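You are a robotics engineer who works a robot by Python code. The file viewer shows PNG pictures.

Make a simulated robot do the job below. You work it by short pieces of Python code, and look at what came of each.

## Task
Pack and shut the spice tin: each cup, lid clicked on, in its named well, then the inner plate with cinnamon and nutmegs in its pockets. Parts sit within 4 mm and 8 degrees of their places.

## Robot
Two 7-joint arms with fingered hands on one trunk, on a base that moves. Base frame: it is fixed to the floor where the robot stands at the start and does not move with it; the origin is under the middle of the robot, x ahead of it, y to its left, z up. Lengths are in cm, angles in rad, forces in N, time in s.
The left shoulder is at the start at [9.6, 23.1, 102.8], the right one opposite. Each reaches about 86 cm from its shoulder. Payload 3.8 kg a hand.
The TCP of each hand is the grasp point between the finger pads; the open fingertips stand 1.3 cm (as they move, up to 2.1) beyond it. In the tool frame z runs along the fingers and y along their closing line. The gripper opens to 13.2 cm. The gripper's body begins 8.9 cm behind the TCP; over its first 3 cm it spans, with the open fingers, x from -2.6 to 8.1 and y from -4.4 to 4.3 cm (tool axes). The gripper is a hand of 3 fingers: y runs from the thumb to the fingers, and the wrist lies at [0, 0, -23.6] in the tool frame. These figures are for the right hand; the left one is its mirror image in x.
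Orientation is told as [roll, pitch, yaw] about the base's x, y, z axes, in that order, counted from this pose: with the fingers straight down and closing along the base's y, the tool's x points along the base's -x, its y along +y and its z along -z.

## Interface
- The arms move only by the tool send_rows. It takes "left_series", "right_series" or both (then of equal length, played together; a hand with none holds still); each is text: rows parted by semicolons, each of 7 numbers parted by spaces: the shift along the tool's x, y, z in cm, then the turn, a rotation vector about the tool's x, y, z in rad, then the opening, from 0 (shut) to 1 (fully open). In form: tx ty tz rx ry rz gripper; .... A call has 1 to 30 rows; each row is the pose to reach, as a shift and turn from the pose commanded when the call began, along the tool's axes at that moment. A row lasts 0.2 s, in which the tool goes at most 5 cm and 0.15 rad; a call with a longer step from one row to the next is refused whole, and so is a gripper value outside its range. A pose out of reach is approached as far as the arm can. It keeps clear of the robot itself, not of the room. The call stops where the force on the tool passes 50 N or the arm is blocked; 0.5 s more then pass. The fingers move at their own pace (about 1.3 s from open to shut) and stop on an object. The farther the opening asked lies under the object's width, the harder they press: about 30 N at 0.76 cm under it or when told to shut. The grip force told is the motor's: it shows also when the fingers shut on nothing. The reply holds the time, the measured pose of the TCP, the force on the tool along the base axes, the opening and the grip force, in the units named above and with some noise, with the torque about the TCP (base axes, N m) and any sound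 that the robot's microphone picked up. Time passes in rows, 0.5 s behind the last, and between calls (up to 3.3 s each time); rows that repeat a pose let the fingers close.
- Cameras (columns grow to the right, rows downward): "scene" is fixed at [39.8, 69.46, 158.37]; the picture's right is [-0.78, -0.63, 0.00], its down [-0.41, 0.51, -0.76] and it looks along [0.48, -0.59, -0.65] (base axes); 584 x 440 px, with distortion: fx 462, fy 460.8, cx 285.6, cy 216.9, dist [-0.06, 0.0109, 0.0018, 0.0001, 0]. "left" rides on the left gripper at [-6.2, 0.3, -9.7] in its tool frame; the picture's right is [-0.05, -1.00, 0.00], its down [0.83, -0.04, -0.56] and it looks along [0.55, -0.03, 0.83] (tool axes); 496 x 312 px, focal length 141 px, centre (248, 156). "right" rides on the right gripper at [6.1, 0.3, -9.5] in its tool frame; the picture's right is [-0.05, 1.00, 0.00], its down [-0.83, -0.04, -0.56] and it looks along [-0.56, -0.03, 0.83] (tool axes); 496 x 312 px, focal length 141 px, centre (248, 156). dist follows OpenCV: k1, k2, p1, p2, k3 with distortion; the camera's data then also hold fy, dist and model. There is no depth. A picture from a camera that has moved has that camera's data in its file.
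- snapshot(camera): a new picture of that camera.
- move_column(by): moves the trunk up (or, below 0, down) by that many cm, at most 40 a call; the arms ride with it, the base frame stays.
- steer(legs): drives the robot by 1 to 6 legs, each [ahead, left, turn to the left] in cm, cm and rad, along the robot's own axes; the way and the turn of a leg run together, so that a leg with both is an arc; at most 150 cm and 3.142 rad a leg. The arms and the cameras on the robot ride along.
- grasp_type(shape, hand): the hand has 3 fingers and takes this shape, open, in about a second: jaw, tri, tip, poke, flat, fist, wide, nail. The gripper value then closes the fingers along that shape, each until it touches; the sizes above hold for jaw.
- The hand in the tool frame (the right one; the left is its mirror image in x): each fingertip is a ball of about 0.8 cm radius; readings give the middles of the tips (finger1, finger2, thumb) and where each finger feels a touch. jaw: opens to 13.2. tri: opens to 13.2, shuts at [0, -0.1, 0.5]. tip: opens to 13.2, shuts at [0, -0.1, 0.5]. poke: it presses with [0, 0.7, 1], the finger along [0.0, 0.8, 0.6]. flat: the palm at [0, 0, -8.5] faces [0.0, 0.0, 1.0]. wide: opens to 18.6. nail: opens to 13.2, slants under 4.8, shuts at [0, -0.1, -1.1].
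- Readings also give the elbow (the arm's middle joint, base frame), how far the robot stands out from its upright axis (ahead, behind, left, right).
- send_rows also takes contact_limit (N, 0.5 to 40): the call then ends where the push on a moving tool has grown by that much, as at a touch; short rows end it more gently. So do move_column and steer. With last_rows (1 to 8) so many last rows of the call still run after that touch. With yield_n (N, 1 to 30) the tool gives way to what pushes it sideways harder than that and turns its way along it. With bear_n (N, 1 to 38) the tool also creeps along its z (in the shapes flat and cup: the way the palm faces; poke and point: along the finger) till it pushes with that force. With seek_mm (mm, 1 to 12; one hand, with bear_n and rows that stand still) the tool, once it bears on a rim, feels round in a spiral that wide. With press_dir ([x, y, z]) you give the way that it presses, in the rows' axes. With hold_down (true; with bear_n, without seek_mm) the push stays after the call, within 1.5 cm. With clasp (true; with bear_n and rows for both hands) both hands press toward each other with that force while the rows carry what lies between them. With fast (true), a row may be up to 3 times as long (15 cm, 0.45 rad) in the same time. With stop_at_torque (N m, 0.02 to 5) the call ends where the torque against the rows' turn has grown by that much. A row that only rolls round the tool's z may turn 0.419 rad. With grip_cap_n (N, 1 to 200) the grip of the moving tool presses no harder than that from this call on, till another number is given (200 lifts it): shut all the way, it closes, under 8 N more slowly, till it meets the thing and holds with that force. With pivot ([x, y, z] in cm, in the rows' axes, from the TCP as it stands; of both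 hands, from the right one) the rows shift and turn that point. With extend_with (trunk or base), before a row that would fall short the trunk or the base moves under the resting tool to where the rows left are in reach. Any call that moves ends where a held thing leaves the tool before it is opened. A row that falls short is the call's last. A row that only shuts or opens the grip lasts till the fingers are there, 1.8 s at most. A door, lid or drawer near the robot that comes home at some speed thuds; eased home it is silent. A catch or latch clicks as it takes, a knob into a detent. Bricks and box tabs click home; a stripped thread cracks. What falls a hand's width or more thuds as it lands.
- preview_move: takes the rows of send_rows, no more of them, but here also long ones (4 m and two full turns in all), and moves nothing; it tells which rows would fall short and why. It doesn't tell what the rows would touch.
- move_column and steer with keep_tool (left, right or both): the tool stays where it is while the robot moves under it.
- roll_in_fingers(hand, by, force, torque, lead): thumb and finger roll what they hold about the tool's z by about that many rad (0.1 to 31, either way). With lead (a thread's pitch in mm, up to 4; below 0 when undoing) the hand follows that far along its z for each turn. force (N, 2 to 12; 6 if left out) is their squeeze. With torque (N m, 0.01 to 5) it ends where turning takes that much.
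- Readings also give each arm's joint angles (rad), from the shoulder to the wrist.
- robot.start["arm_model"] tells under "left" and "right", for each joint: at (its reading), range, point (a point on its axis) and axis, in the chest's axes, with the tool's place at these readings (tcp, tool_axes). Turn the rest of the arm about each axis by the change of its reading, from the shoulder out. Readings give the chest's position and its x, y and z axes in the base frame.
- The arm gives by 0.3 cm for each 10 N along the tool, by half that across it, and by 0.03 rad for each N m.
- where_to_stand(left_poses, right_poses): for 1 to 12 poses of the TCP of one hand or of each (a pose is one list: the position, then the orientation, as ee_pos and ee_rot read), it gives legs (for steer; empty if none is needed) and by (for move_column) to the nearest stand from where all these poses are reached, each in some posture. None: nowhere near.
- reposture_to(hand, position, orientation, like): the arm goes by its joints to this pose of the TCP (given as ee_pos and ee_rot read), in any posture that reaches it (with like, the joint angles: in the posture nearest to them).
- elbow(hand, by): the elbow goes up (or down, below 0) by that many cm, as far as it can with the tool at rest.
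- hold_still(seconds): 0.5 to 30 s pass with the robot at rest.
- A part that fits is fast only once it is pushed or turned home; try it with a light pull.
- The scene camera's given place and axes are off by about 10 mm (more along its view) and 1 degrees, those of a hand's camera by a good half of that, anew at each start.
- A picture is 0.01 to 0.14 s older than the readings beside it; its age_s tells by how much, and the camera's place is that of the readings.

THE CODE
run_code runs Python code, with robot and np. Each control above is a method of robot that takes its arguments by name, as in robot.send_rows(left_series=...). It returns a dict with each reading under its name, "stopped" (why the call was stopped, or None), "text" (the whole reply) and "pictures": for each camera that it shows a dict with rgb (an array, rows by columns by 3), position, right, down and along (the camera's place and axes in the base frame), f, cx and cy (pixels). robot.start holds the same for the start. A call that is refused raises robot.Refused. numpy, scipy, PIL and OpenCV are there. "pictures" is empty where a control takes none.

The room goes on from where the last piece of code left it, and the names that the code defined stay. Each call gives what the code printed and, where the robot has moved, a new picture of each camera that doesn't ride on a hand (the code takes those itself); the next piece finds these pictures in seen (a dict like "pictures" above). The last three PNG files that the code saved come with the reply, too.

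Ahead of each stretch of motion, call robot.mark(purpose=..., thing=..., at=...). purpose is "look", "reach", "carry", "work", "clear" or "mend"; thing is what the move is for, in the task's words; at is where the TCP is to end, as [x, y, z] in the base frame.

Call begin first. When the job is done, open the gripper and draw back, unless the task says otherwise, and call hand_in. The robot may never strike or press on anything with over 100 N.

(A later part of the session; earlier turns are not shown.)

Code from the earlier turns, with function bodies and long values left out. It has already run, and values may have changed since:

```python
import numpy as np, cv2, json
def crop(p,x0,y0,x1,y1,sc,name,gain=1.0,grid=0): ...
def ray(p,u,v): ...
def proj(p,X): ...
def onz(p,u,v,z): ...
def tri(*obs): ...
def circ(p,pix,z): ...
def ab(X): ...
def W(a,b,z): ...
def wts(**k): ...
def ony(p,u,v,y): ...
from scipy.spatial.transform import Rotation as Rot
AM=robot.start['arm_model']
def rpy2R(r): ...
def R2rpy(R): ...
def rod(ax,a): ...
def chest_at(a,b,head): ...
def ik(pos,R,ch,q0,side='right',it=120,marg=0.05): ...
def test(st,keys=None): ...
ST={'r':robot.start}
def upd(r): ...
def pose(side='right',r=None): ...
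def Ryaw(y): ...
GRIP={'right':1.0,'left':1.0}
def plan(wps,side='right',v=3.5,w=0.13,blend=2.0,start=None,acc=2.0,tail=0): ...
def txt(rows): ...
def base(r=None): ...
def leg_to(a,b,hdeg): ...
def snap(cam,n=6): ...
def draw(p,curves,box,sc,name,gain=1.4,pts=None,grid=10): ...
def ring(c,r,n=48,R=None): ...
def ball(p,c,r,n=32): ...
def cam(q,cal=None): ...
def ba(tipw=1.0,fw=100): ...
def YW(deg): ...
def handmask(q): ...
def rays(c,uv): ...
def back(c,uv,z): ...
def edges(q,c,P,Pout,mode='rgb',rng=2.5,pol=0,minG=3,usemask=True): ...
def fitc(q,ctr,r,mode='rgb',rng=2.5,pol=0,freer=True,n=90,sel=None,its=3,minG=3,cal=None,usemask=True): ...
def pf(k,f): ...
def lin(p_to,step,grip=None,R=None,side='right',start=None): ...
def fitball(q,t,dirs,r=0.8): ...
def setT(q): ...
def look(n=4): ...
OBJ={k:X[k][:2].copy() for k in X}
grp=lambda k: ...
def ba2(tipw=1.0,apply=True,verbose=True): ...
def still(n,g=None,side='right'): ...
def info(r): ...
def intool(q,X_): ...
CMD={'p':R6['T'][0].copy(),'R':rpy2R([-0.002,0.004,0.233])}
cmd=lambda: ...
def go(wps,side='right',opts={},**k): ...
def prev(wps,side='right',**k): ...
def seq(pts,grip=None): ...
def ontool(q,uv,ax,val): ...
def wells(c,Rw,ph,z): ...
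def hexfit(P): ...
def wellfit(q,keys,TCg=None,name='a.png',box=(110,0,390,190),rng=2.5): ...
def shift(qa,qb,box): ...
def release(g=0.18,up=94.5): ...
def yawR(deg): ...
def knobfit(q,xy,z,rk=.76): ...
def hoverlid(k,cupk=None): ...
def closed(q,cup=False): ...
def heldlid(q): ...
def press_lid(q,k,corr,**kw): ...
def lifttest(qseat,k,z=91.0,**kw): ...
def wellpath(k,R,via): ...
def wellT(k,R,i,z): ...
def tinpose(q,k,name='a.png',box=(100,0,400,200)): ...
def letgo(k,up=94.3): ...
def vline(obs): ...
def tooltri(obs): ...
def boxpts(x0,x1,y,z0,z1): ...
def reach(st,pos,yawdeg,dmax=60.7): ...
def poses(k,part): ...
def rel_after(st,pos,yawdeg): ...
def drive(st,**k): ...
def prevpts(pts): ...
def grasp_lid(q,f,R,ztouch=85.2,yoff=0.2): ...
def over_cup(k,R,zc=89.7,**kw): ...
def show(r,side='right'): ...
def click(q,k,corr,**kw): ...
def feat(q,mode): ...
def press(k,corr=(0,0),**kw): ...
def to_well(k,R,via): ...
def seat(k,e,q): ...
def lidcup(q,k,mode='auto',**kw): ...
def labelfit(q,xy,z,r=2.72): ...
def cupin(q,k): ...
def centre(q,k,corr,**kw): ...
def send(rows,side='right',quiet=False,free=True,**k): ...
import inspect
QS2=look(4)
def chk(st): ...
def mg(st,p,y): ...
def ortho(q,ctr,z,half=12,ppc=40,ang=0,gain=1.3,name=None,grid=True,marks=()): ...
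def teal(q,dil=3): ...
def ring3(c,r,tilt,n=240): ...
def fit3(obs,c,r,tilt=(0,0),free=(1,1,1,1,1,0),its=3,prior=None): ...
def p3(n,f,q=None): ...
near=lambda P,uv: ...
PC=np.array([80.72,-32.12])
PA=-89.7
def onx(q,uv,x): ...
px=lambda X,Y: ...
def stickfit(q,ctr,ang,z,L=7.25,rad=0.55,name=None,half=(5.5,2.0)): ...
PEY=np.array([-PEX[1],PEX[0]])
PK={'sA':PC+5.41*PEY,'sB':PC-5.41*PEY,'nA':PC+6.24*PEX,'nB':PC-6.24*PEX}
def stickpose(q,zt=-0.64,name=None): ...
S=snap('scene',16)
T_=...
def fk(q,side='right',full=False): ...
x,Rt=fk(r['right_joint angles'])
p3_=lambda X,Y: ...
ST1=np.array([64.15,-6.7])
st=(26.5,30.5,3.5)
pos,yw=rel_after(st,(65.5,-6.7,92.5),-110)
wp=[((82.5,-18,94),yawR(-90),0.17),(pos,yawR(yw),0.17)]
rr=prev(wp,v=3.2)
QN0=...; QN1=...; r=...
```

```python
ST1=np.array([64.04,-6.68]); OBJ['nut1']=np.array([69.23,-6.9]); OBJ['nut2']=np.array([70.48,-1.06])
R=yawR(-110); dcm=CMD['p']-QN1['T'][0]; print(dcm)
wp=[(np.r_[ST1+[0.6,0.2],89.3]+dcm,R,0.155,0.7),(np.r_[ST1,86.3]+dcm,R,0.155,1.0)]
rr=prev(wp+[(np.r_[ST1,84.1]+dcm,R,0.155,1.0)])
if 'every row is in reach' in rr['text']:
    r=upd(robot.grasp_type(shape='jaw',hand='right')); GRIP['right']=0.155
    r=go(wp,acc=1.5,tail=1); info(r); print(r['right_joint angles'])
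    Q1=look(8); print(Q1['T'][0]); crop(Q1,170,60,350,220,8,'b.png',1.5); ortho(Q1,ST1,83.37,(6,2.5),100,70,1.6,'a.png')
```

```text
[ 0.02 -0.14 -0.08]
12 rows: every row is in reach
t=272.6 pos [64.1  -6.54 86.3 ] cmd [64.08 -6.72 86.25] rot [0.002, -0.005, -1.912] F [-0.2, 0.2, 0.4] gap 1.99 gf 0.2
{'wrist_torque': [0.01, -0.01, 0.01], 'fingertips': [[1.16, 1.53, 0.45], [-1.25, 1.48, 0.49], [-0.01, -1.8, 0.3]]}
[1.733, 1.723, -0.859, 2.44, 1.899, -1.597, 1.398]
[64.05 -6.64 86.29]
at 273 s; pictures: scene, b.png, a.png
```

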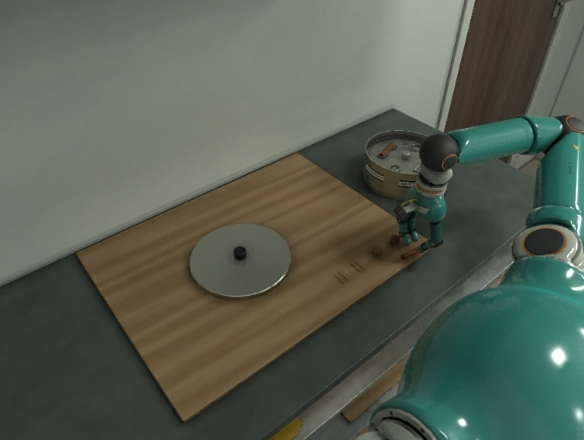

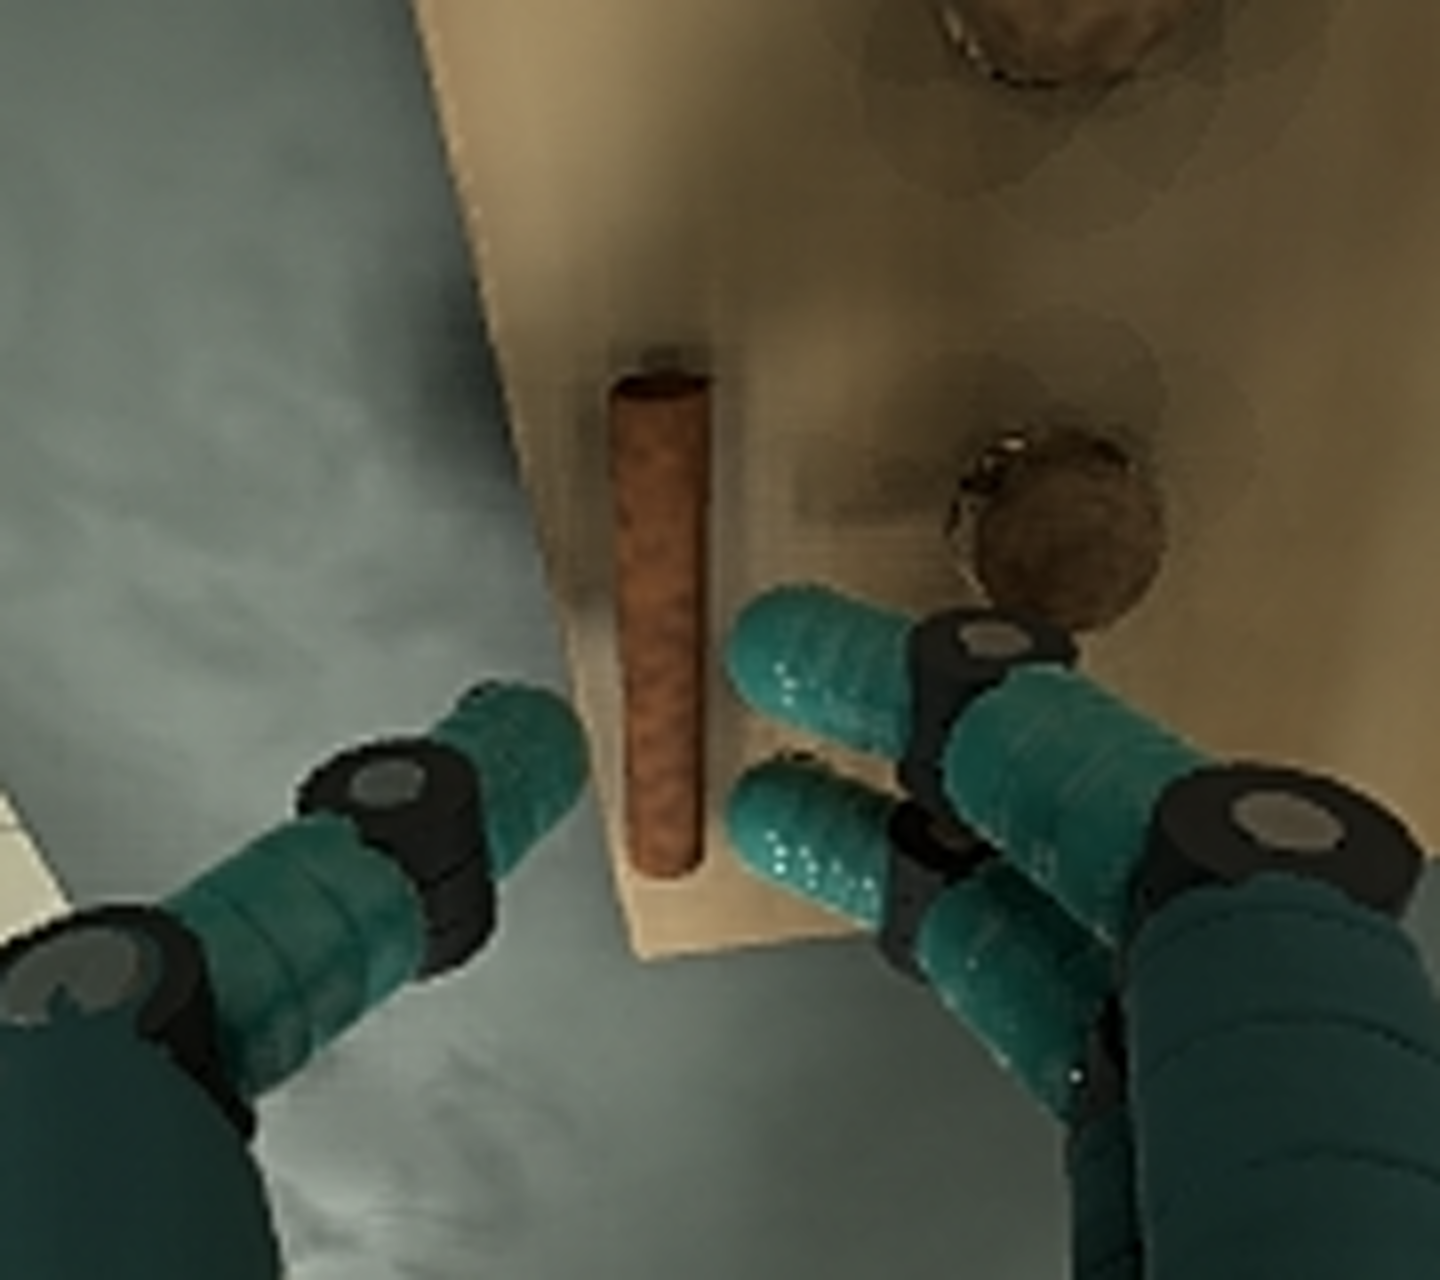

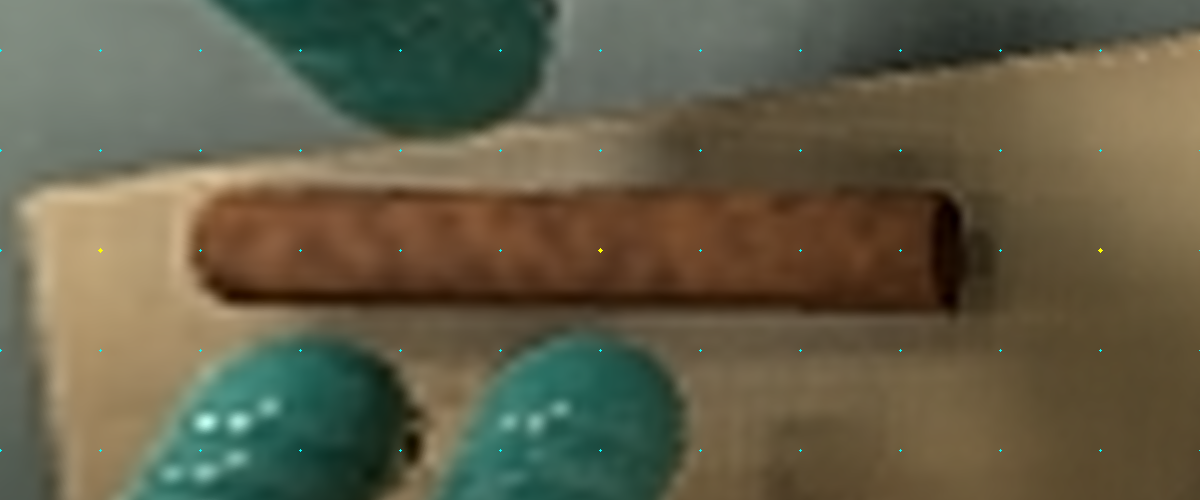

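```python
a=np.radians(70); ex=np.array([np.cos(a),np.sin(a)]); SC=ST1-0.06*ex
p,Rt=Q1['T']; ym=np.degrees(np.arctan2(Rt[1,0],Rt[0,0])); print(ym)
dR=Rot.from_euler('z',np.radians(69.7-ym)).as_matrix(); Tl=Rot.from_rotvec([-0.065,0,0]).as_matrix()
Rg=dR@CMD['R']@Tl; Rmn=dR@Rt@Tl; dcm=CMD['p']-p
t=np.r_[SC,83.38]-Rmn@[0,-0.13,0.95]+dcm; print(t)
wp=[(t+[0,0,1.2],Rg,None,0.6),(t+[0,0,0.35],Rg,None,0.6)]
rr=prev(wp+[(t-[0,0,0.3],Rg,None,0.6)],acc=1.5)
if 'every row is in reach' in rr['text']:
    r=go(wp,acc=1.3); info(r); print(r['right_joint angles'])
    Q2=look(4); print(Q2['T'][0]); crop(Q2,170,60,350,220,8,'b.png',1.5); ortho(Q2,ST1,83.37,(6,2.5),100,70,1.6,'a.png')
```

```text
70.51490789023359
[64.11 -6.84 84.29]
5 rows: every row is in reach
t=273.8 pos [64.08 -6.66 84.62] cmd [64.1  -6.77 84.63] rot [0.063, -0.005, -1.926] F [0.0, 0.2, -0.3] gap 2.09 gf 0.2
{'wrist_torque': [0.0, 0.02, -0.02], 'fingertips': [[1.17, 1.74, 0.39], [-1.23, 1.83, 0.49], [-0.01, -1.96, 0.42]]}
[1.695, 1.738, -0.871, 2.505, 1.801, -1.541, 1.449]
[64.09 -6.7  84.62]
at 274 s; pictures: scene, b.png, a.png
```

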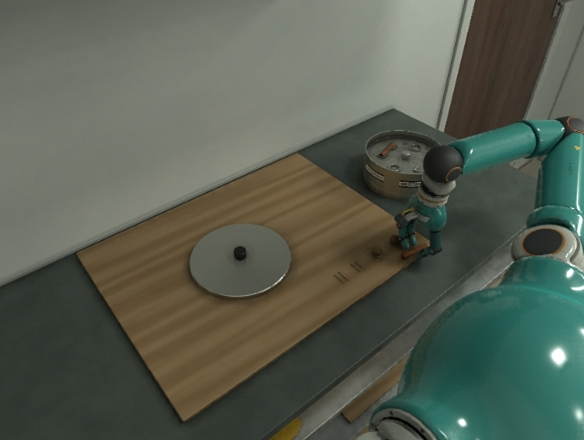

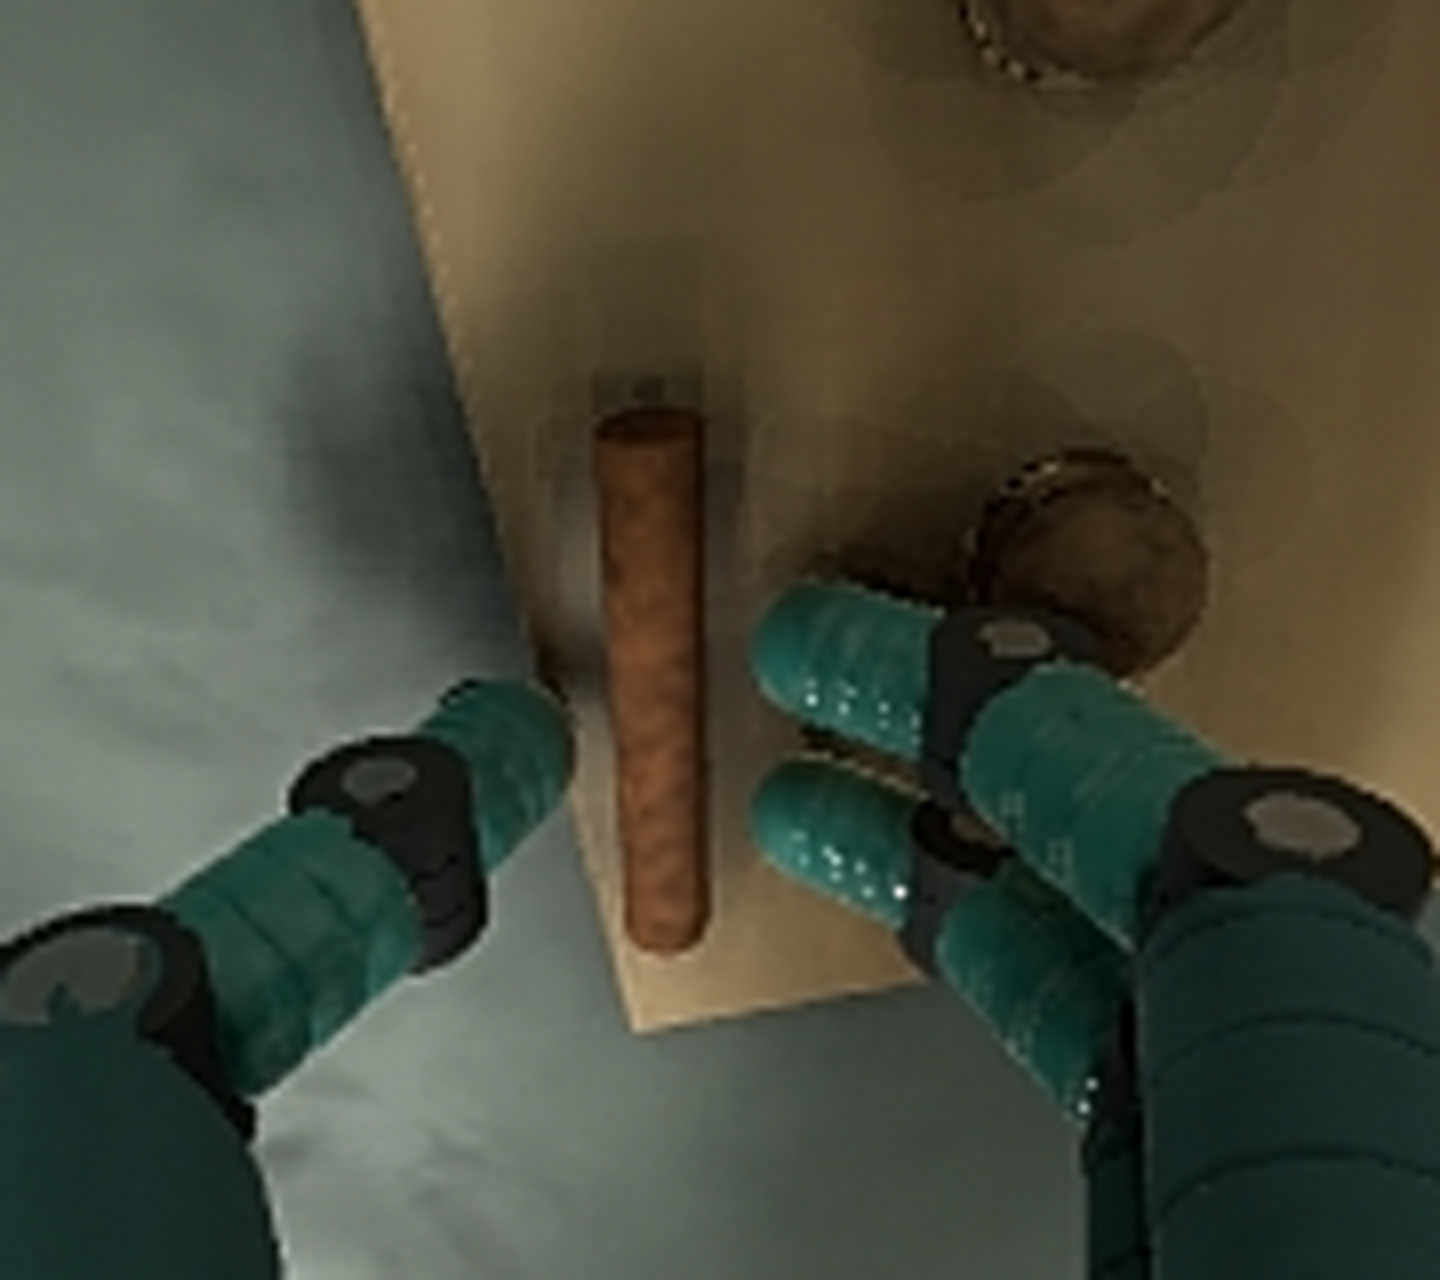

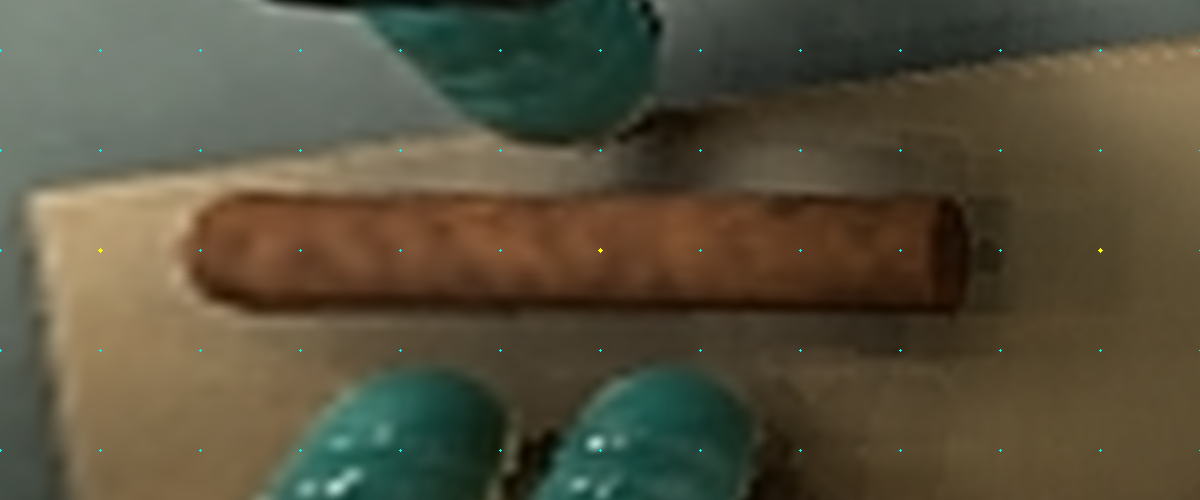

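```python
r=send(np.vstack([still(7),still(5,0.0)]),bear_n=2.5,grip_cap_n=4); info(r)
if r['right_grip_force']<2.8: r=send(still(1,0.0)); info(r)
Q3=look(4); print(Q3['T'][0], r['right_joint angles']); crop(Q3,170,60,350,220,8,'b.png',1.5)
zt=intool(Q3,np.r_[SC,83.38])[2]; print(zt); SO,sa=stickpose(Q3,zt)
```

```text
t=276.6 pos [64.11 -6.73 84.38] cmd [64.1  -6.77 84.32] rot [0.064, -0.003, -1.93] F [-0.36, 0.18, 2.07] gap 0.9 gf 4.2
{'mean force': [-0.36, 0.18, 2.07], 'wrist_torque': [0.03, 0.05, 0.0], 'fingertips': [[1.19, 1.15, 0.5], [-1.19, 1.18, 0.57], [0.05, -1.38, 0.38]], 'touch': [[1.2, 0.47, 0.74], [-1.11, 0.46, 0.72], [0.27, -1.1, 0.99]]}
[64.06 -6.78 84.39] [1.686, 1.744, -0.871, 2.508, 1.796, -1.532, 1.452]
1.0041236458698133
stick ends -3.53 3.62  centre x 0.04 y -0.09 ang 0.2 [[-0.08, -0.09, -0.1, -0.1, -0.05, -0.28], [1.18, 1.12, 1.22, 1.3, 1.24, 1.34]]
at 277 s; pictures: scene, b.png
```

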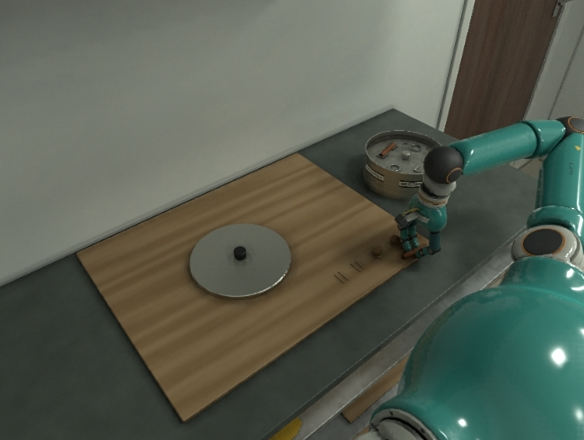

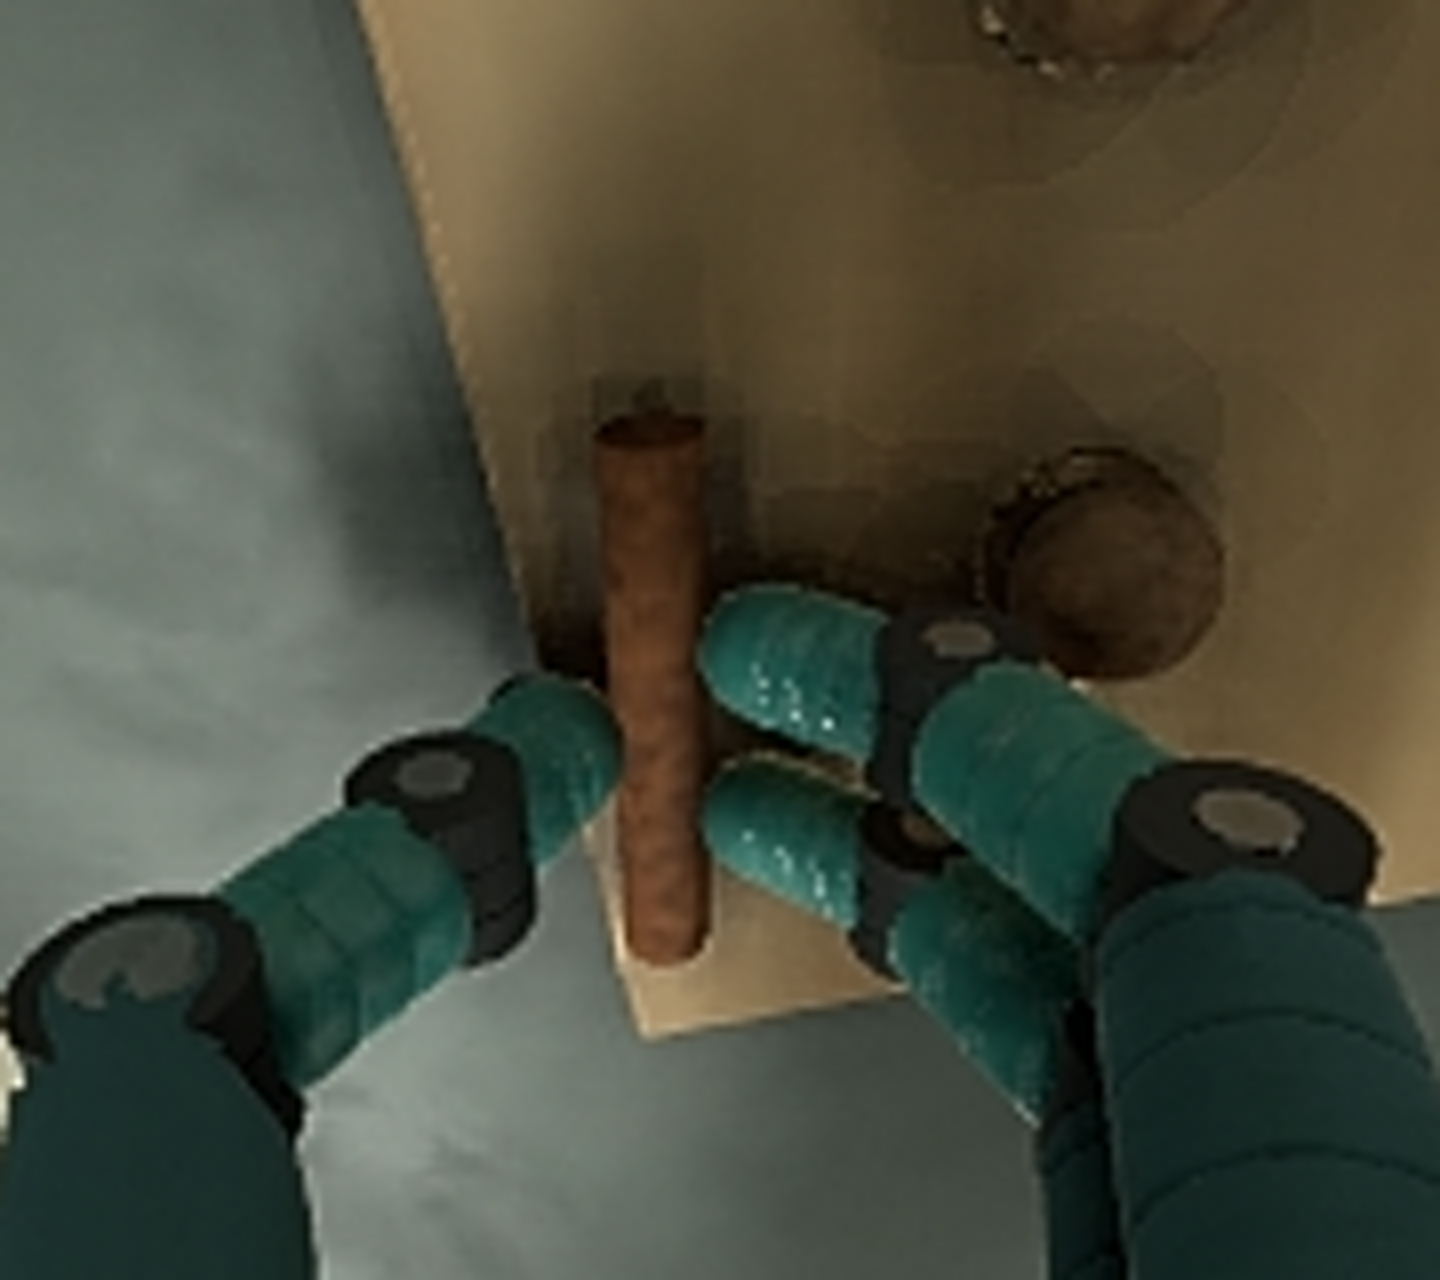

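```python
robot.mark(purpose='carry',thing='second cinnamon stick to its pocket',at=[PK['sB'][0],PK['sB'][1],90.1])
c=CMD['p'].copy()
r=send(seq([(c+[0,0,0.4],None,0.4),(c+[0,0,2.0],None,0.8)])); info(r)
Q4=look(4); print(Q4['T'][0]); crop(Q4,170,60,350,220,8,'b.png',1.5); SO,sa=stickpose(Q4,1.0)
```

```text
t=277.5 pos [64.05 -6.64 86.26] cmd [64.08 -6.73 86.3 ] rot [0.065, -0.003, -1.93] F [-0.4, -0.5, -0.2] gap 0.89 gf 4.3
{'wrist_torque': [0.02, -0.01, -0.01], 'fingertips': [[1.19, 1.15, 0.5], [-1.19, 1.18, 0.57], [0.02, -1.33, 0.37]], 'touch': [[1.27, 0.62, 0.71], [-1.14, 0.61, 0.72], [0.07, -0.61, 0.61]]}
[64.05 -6.74 86.34]
stick ends -3.53 3.64  centre x 0.05 y -0.03 ang 0.2 [[-0.02, -0.02, -0.03, -0.04, 0.03, -0.25], [1.14, 1.14, 1.16, 1.22, 1.2, 1.4]]
at 278 s; pictures: scene, b.png
```

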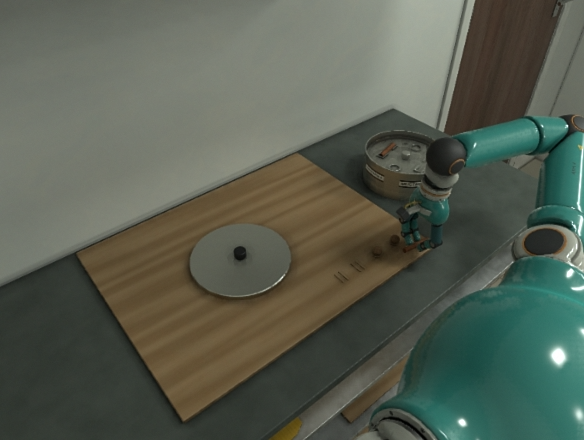

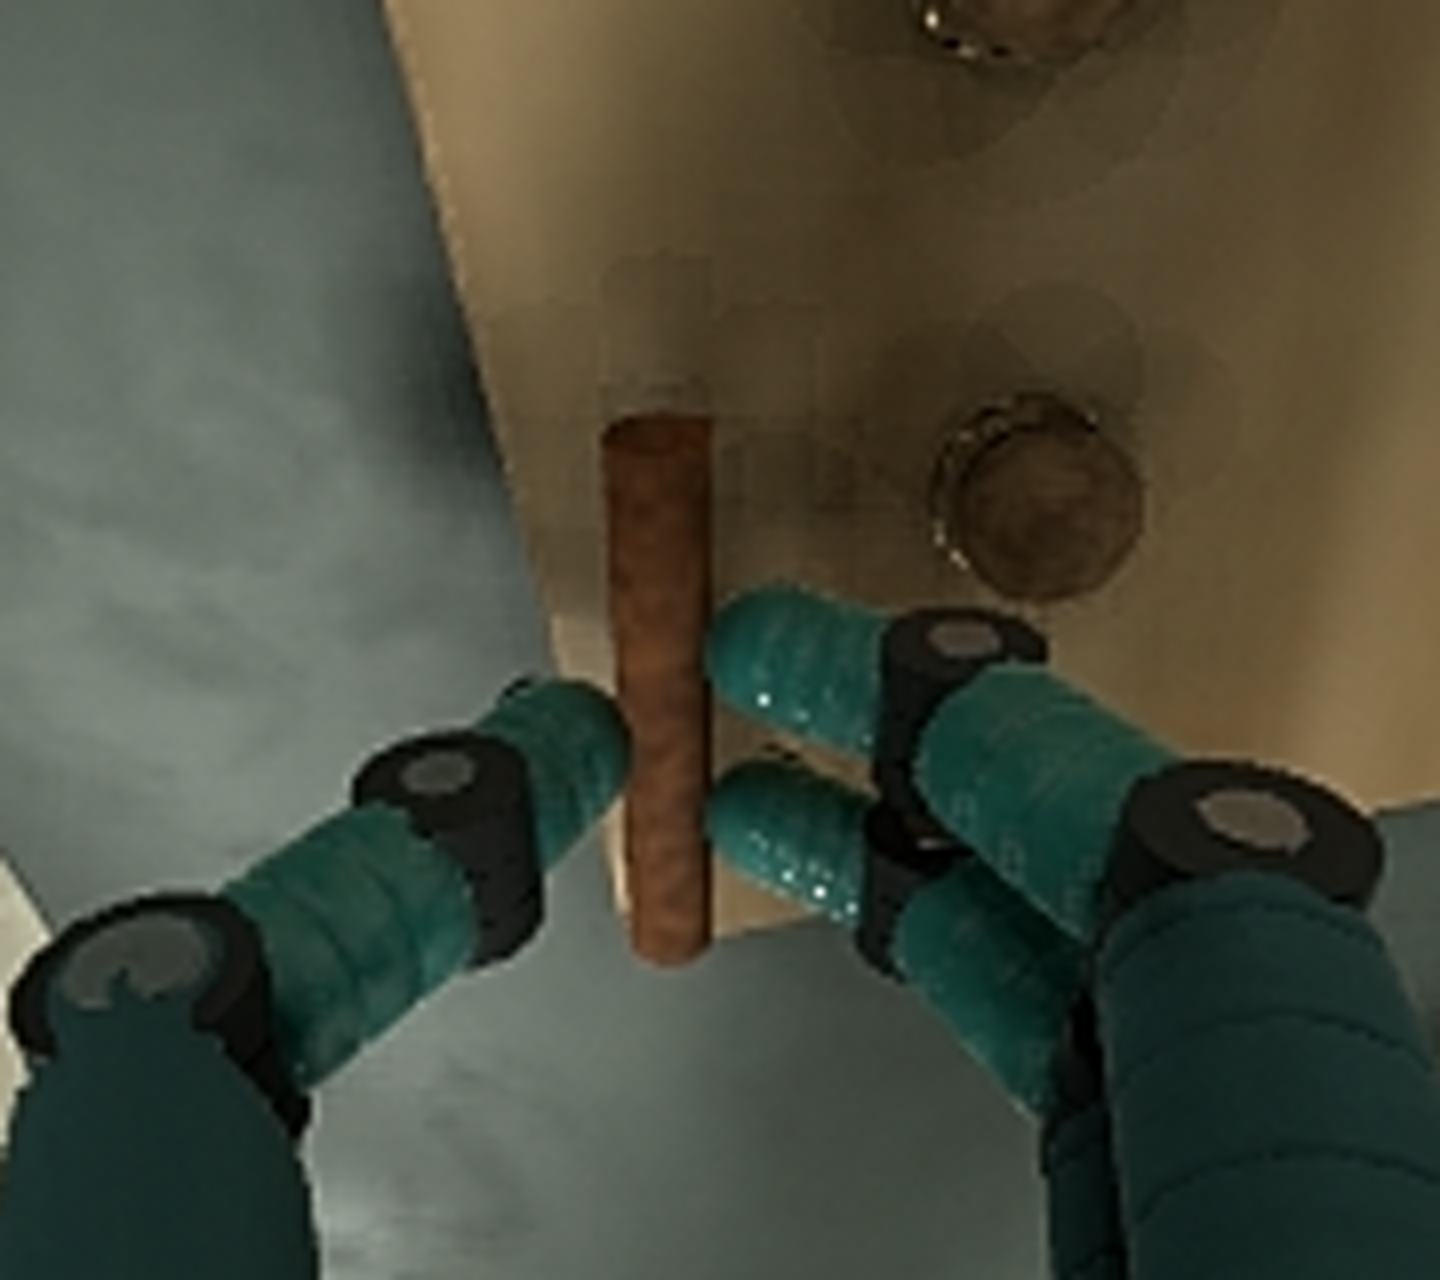

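```python
PK['sB']=PC-5.45*PEY
R=yawR(PA); tg=np.r_[PK['sB'],91.5]-R@[SO[0],SO[1],0]; p=CMD['p'].copy()
wp=[(p+[1.2,-1.5,4.0],yawR(-107),0,2.2),((69.5,-16.5,94.3),yawR(-98),0,3.0),(tg+[-0.4,1.0,2.8],R,0,3.0),(tg,R,0,1.2)]
rr=prev(wp,v=3.0)
if 'every row is in reach' in rr['text']:
    r=go(wp,v=3.0,tail=1); info(r); print(r['right_joint angles'])
    Q5=look(10); print(Q5['T'][0]); SO2,sa2=stickpose(Q5,1.0); ortho(Q5,PK['sB'],88.8,(8,7),75,PA+180,1.4,'a.png')
```

```text
15 rows: every row is in reach
t=280.9 pos [ 75.42 -32.15  91.52] cmd [ 75.37 -32.17  91.51] rot [0.003, 0.0, -1.564] F [-0.3, -0.9, -0.5] gap 0.72 gf 4.0
{'wrist_torque': [-0.01, 0.03, 0.03], 'fingertips': [[1.19, 1.15, 0.5], [-1.19, 1.18, 0.57], [0.02, -1.33, 0.37]], 'touch': [[1.2, 0.61, 0.72], [-1.13, 0.59, 0.73], [-0.03, -0.58, 0.65]]}
[1.682, 1.745, -0.876, 1.464, 1.749, -1.791, 0.061]
[ 75.44 -32.24  91.6 ]
stick ends -3.51 3.57  centre x 0.03 y -0.08 ang 0.1 [[-0.07, -0.08, -0.09, -0.08, -0.09, -0.23], [1.2, 1.22, 1.12, 1.14, 1.08, 1.16]]
at 281 s; pictures: scene, a.png
```

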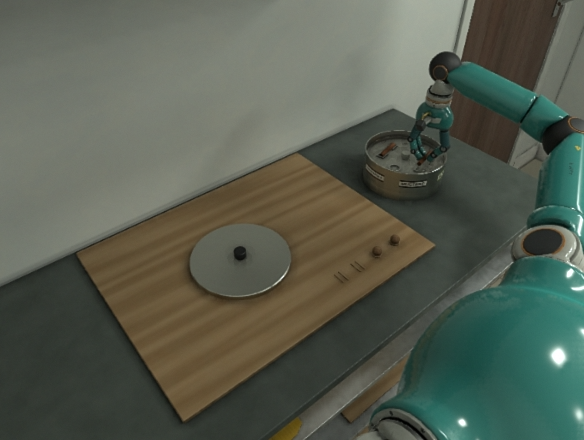

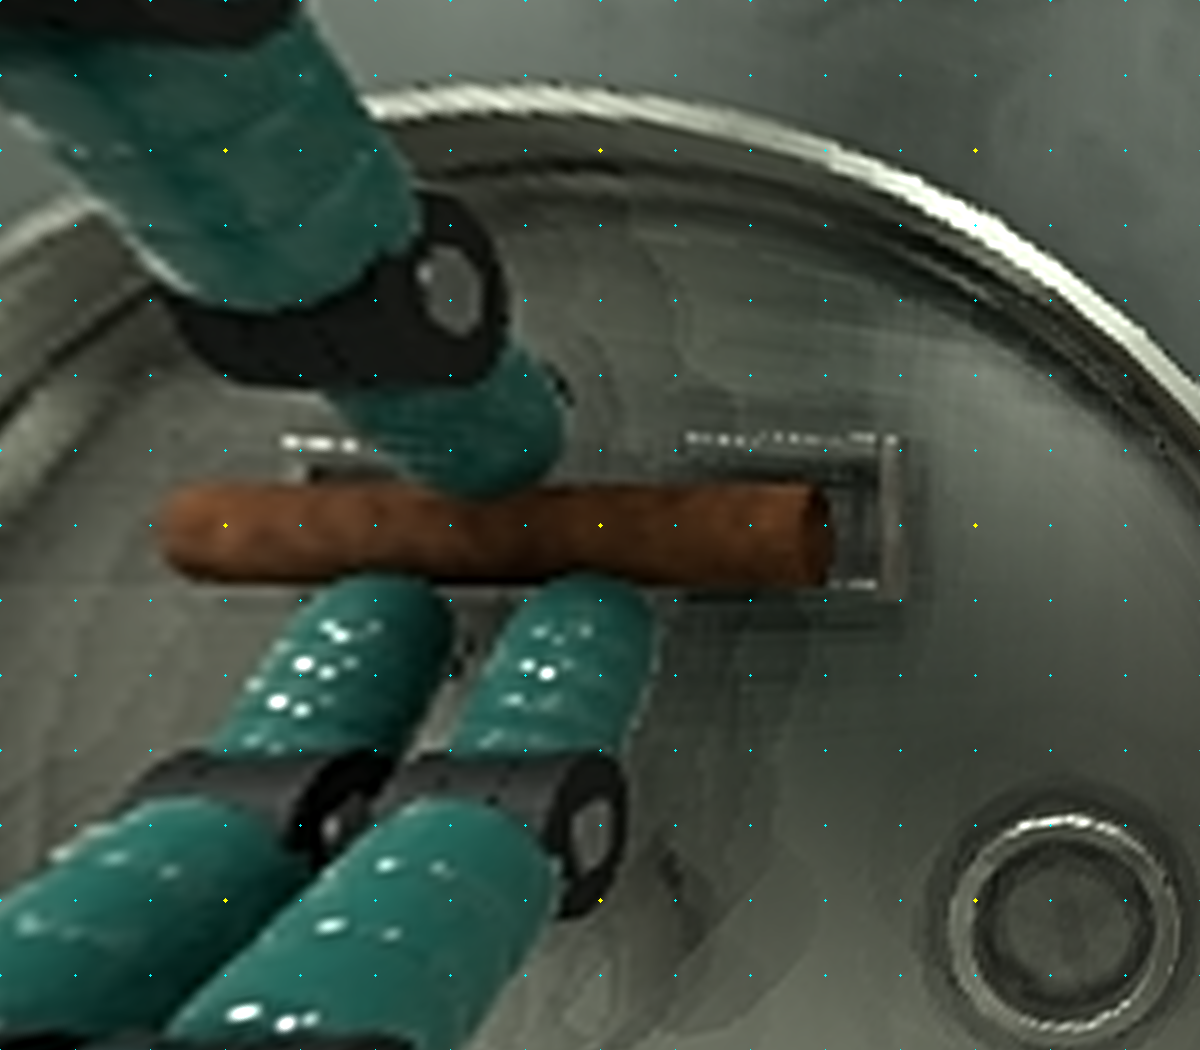

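```python
c=CMD['p']+[-0.18,-0.02,0]; dz=CMD['p'][2]-Q5['T'][0][2]
r=send(seq([([c[0],c[1],90.7+dz],None,0.3),([c[0],c[1],89.8+dz],None,0.15)]),contact_limit=2.5); info(r)
Q7=look(5); SO2,sa2=stickpose(Q7,1.0); print(Q7['T'][0]); ortho(Q7,PK['sB'],88.8,(8,4),75,PA+180,1.5,'a.png');
```

```text
t=283.2 pos [ 75.22 -32.2   90.25] cmd [ 75.19 -32.19  90.25] rot [0.005, -0.002, -1.566] F [0.1, 0.6, 1.0] gap 0.72 gf 4.0
   | stopped in row 9 (right hand): the force on the tool changed by as much as was asked; the commanded pose now lies on the row's line, as far along as the tool got
{'wrist_torque': [-0.02, -0.01, -0.01], 'fingertips': [[1.19, 1.15, 0.5], [-1.19, 1.18, 0.57], [0.02, -1.33, 0.37]], 'touch': [[1.14, 0.56, 0.69], [-1.16, 0.67, 0.91], [0.03, -0.63, 0.74]]}
stick ends -3.51 3.57  centre x 0.03 y -0.10 ang 0.3 [[-0.08, -0.09, -0.11, -0.11, -0.09, -0.21], [1.22, 1.24, 1.24, 1.24, 1.08, 1.08]]
[ 75.17 -32.21  90.28]
at 283 s; pictures: scene, a.png
```

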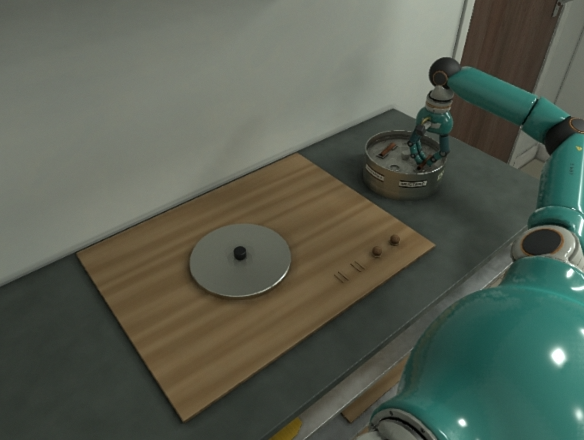

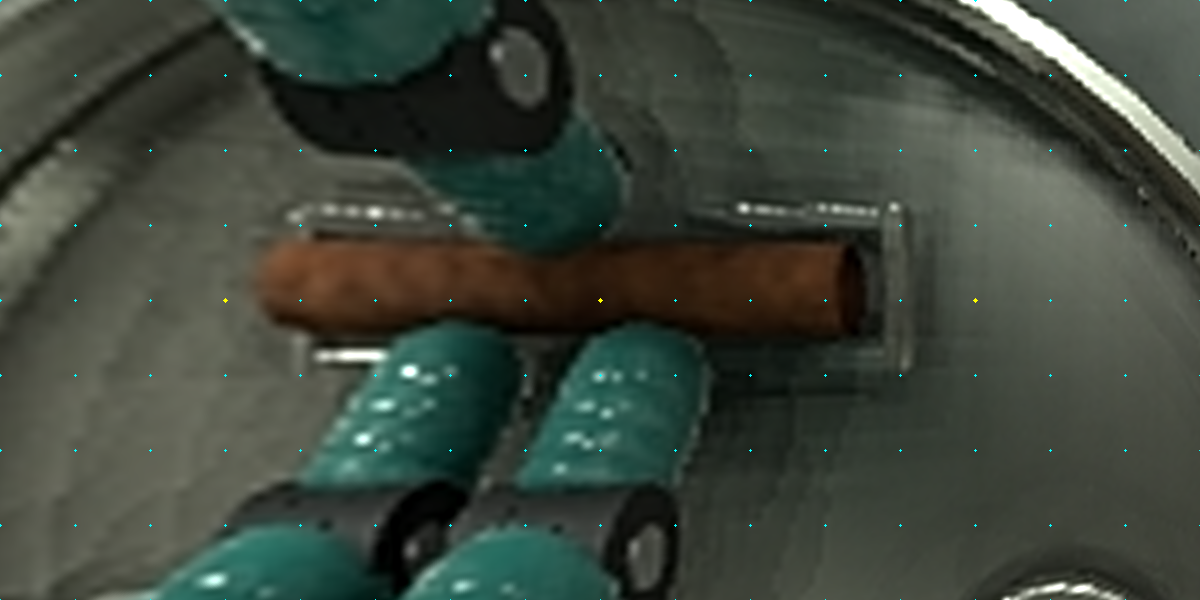

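```python
robot.mark(purpose='clear',thing='second cinnamon stick in its pocket',at=[CMD['p'][0],CMD['p'][1],94.2])
r=send([[0,0,-0.08,0,0,0,0.12]]*3); info(r)
Q8=look(3); ortho(Q8,PK['sB'],88.8,(8,3.5),75,PA+180,1.6,'b.png')
if r['right_finger_gap']>1.3:
    c=CMD['p'].copy(); r=go([([c[0],c[1],91.6],None,0.12,0.8),([c[0],c[1],94.3],None,0.2)],v=2.0,acc=1.5,tail=1)
    Q9=look(8); ortho(Q9,PC,88.8,(11,11),50,PA+180,1.6,'a.png')
```

```text
t=284.5 pos [ 75.25 -32.14  90.37] cmd [ 75.19 -32.19  90.33] rot [0.005, 0.0, -1.566] F [0.31, -0.05, 0.17] gap 1.41 gf 0.1
{'mean force': [0.31, -0.05, 0.17], 'wrist_torque': [-0.01, 0.0, 0.0], 'fingertips': [[1.22, 1.67, 0.4], [-1.21, 1.62, 0.47], [0.0, -1.67, 0.51]]}
t=286.1 pos [ 75.34 -32.14  94.3 ] cmd [ 75.24 -32.17  94.3 ] rot [0.005, -0.002, -1.566] F [0.5, -0.9, -1.5] gap 2.61 gf 0.0
at 286 s; pictures: scene, b.png, a.png
```

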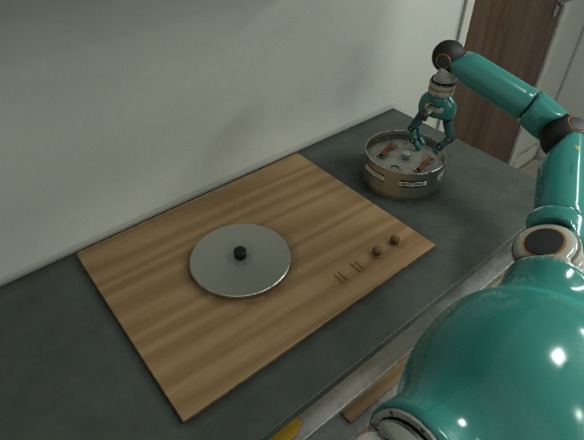

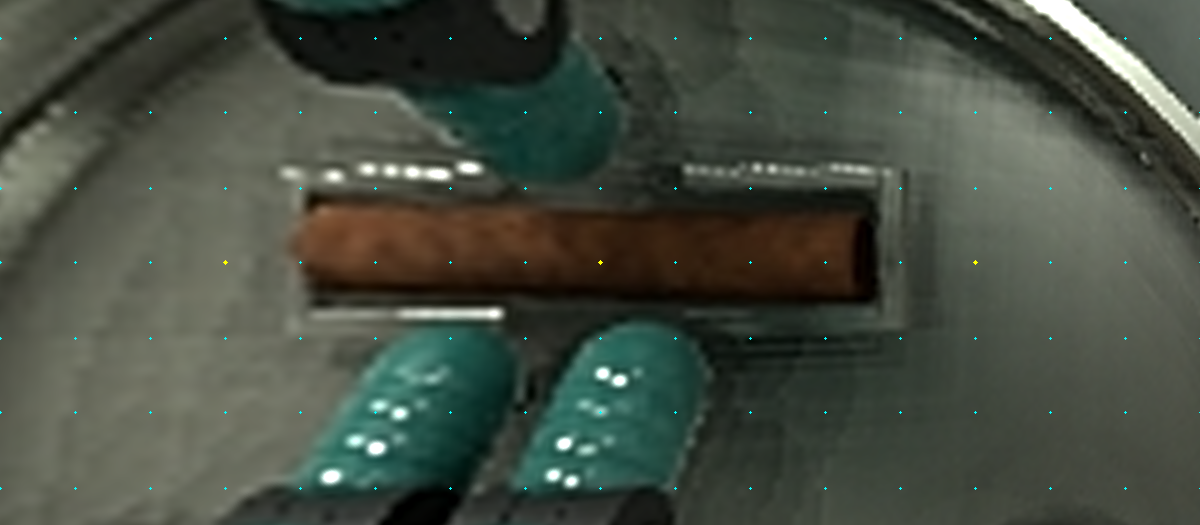

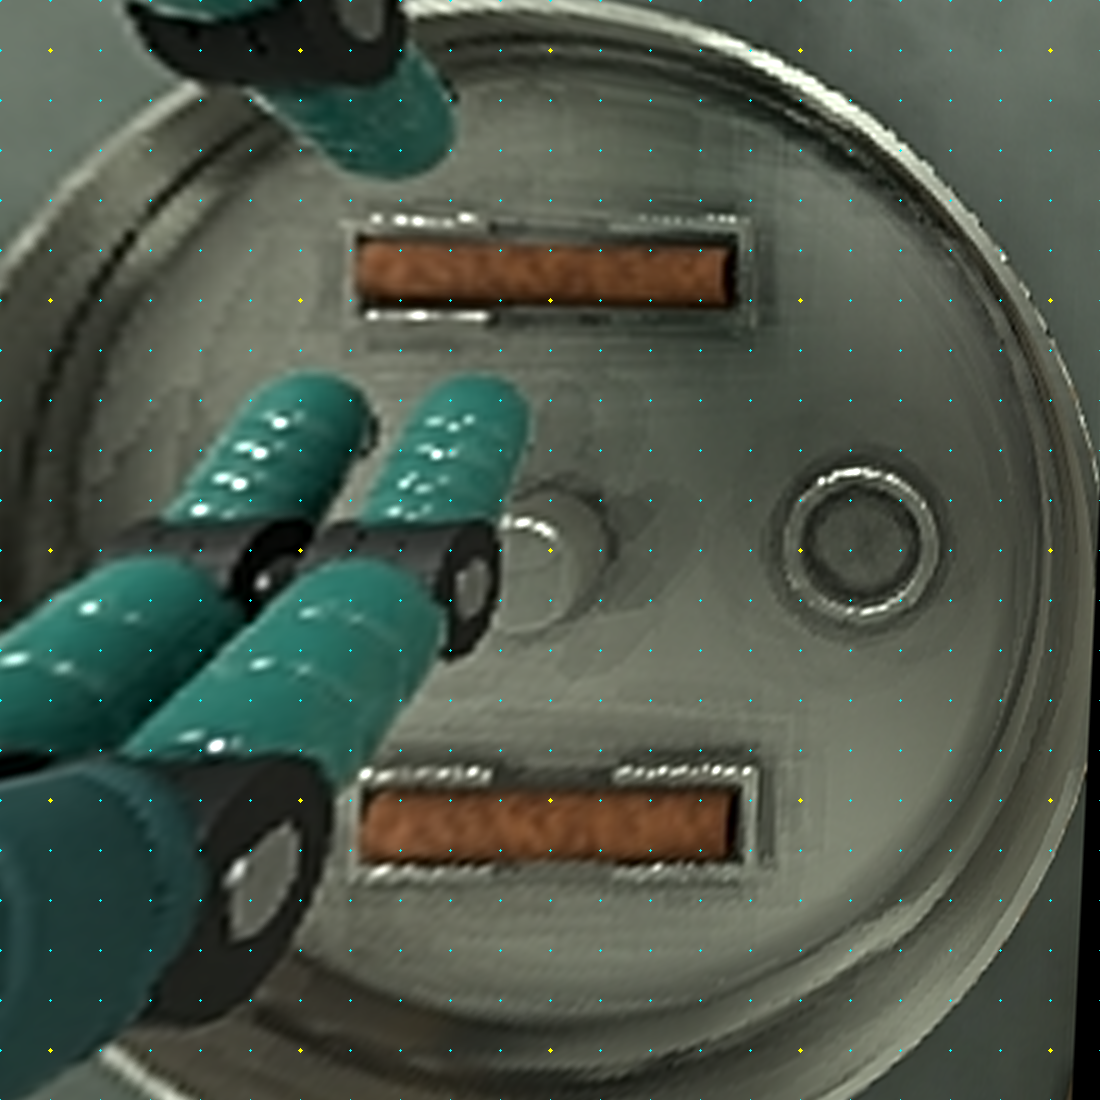

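```python
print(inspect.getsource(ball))
for i,q in enumerate((QN0,Q3)):
    cur=[]
    for n in ('nut1','nut2'):
        cur.append(ball(cam(q),np.r_[OBJ[n],83.9],1.1) if ball.__code__.co_argcount>=3 and ball.__code__.co_varnames[0] in('c','cam','q') else ball(np.r_[OBJ[n],83.9],1.1,cam(q)))
        cur.append(ring(np.r_[OBJ[n],83.05],1.25,40))
    uv=proj(cam(q),np.r_[OBJ['nut1'],83.9])[0]; uv2=proj(cam(q),np.r_[OBJ['nut2'],83.9])[0]; print(uv,uv2)
    u0,v0=np.minimum(uv,uv2).astype(int)-28; u1,v1=np.maximum(uv,uv2).astype(int)+28
    draw(cam(q),cur,(max(u0,0),max(v0,0),u1,v1),10,'ab'[i]+'.png',2.0)
```

```text
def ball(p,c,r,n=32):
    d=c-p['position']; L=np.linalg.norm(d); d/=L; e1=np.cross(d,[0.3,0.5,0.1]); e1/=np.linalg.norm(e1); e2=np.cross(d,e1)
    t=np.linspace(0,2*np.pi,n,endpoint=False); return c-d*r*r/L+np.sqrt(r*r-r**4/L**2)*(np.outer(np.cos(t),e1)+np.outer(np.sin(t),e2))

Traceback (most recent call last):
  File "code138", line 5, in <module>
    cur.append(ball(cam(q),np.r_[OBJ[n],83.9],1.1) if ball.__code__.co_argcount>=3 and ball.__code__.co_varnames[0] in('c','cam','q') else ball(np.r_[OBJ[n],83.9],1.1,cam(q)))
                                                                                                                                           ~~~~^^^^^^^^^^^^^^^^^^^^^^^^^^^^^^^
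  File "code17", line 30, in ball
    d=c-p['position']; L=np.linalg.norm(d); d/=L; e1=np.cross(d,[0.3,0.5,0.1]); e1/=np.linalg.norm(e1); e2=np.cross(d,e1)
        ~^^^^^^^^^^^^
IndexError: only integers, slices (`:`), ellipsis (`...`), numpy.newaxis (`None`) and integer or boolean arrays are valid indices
at 286 s; pictures: none, as the robot has not moved
```

```python
for i,q in enumerate((QN0,Q3)):
    cur=[]
    for n in ('nut1','nut2'):
        cur.append(ball(cam(q),np.r_[OBJ[n],83.9],1.1,48))
        cur.append(ring(np.r_[OBJ[n],83.05],1.25,40))
    uv=proj(cam(q),np.r_[OBJ['nut1'],83.9])[0]; uv2=proj(cam(q),np.r_[OBJ['nut2'],83.9])[0]; print(uv,uv2)
    u0,v0=np.minimum(uv,uv2).astype(int)-24; u1,v1=np.maximum(uv,uv2).astype(int)+24
    draw(cam(q),cur,(max(u0,0),max(v0,0),u1,v1),(16,9)[i],'ab'[i]+'.png',2.0)
```

```text
[232.15 197.32] [235.08 176.3 ]
[307.35 131.94] [311.23  48.81]
at 286 s; pictures: a.png, b.png
```

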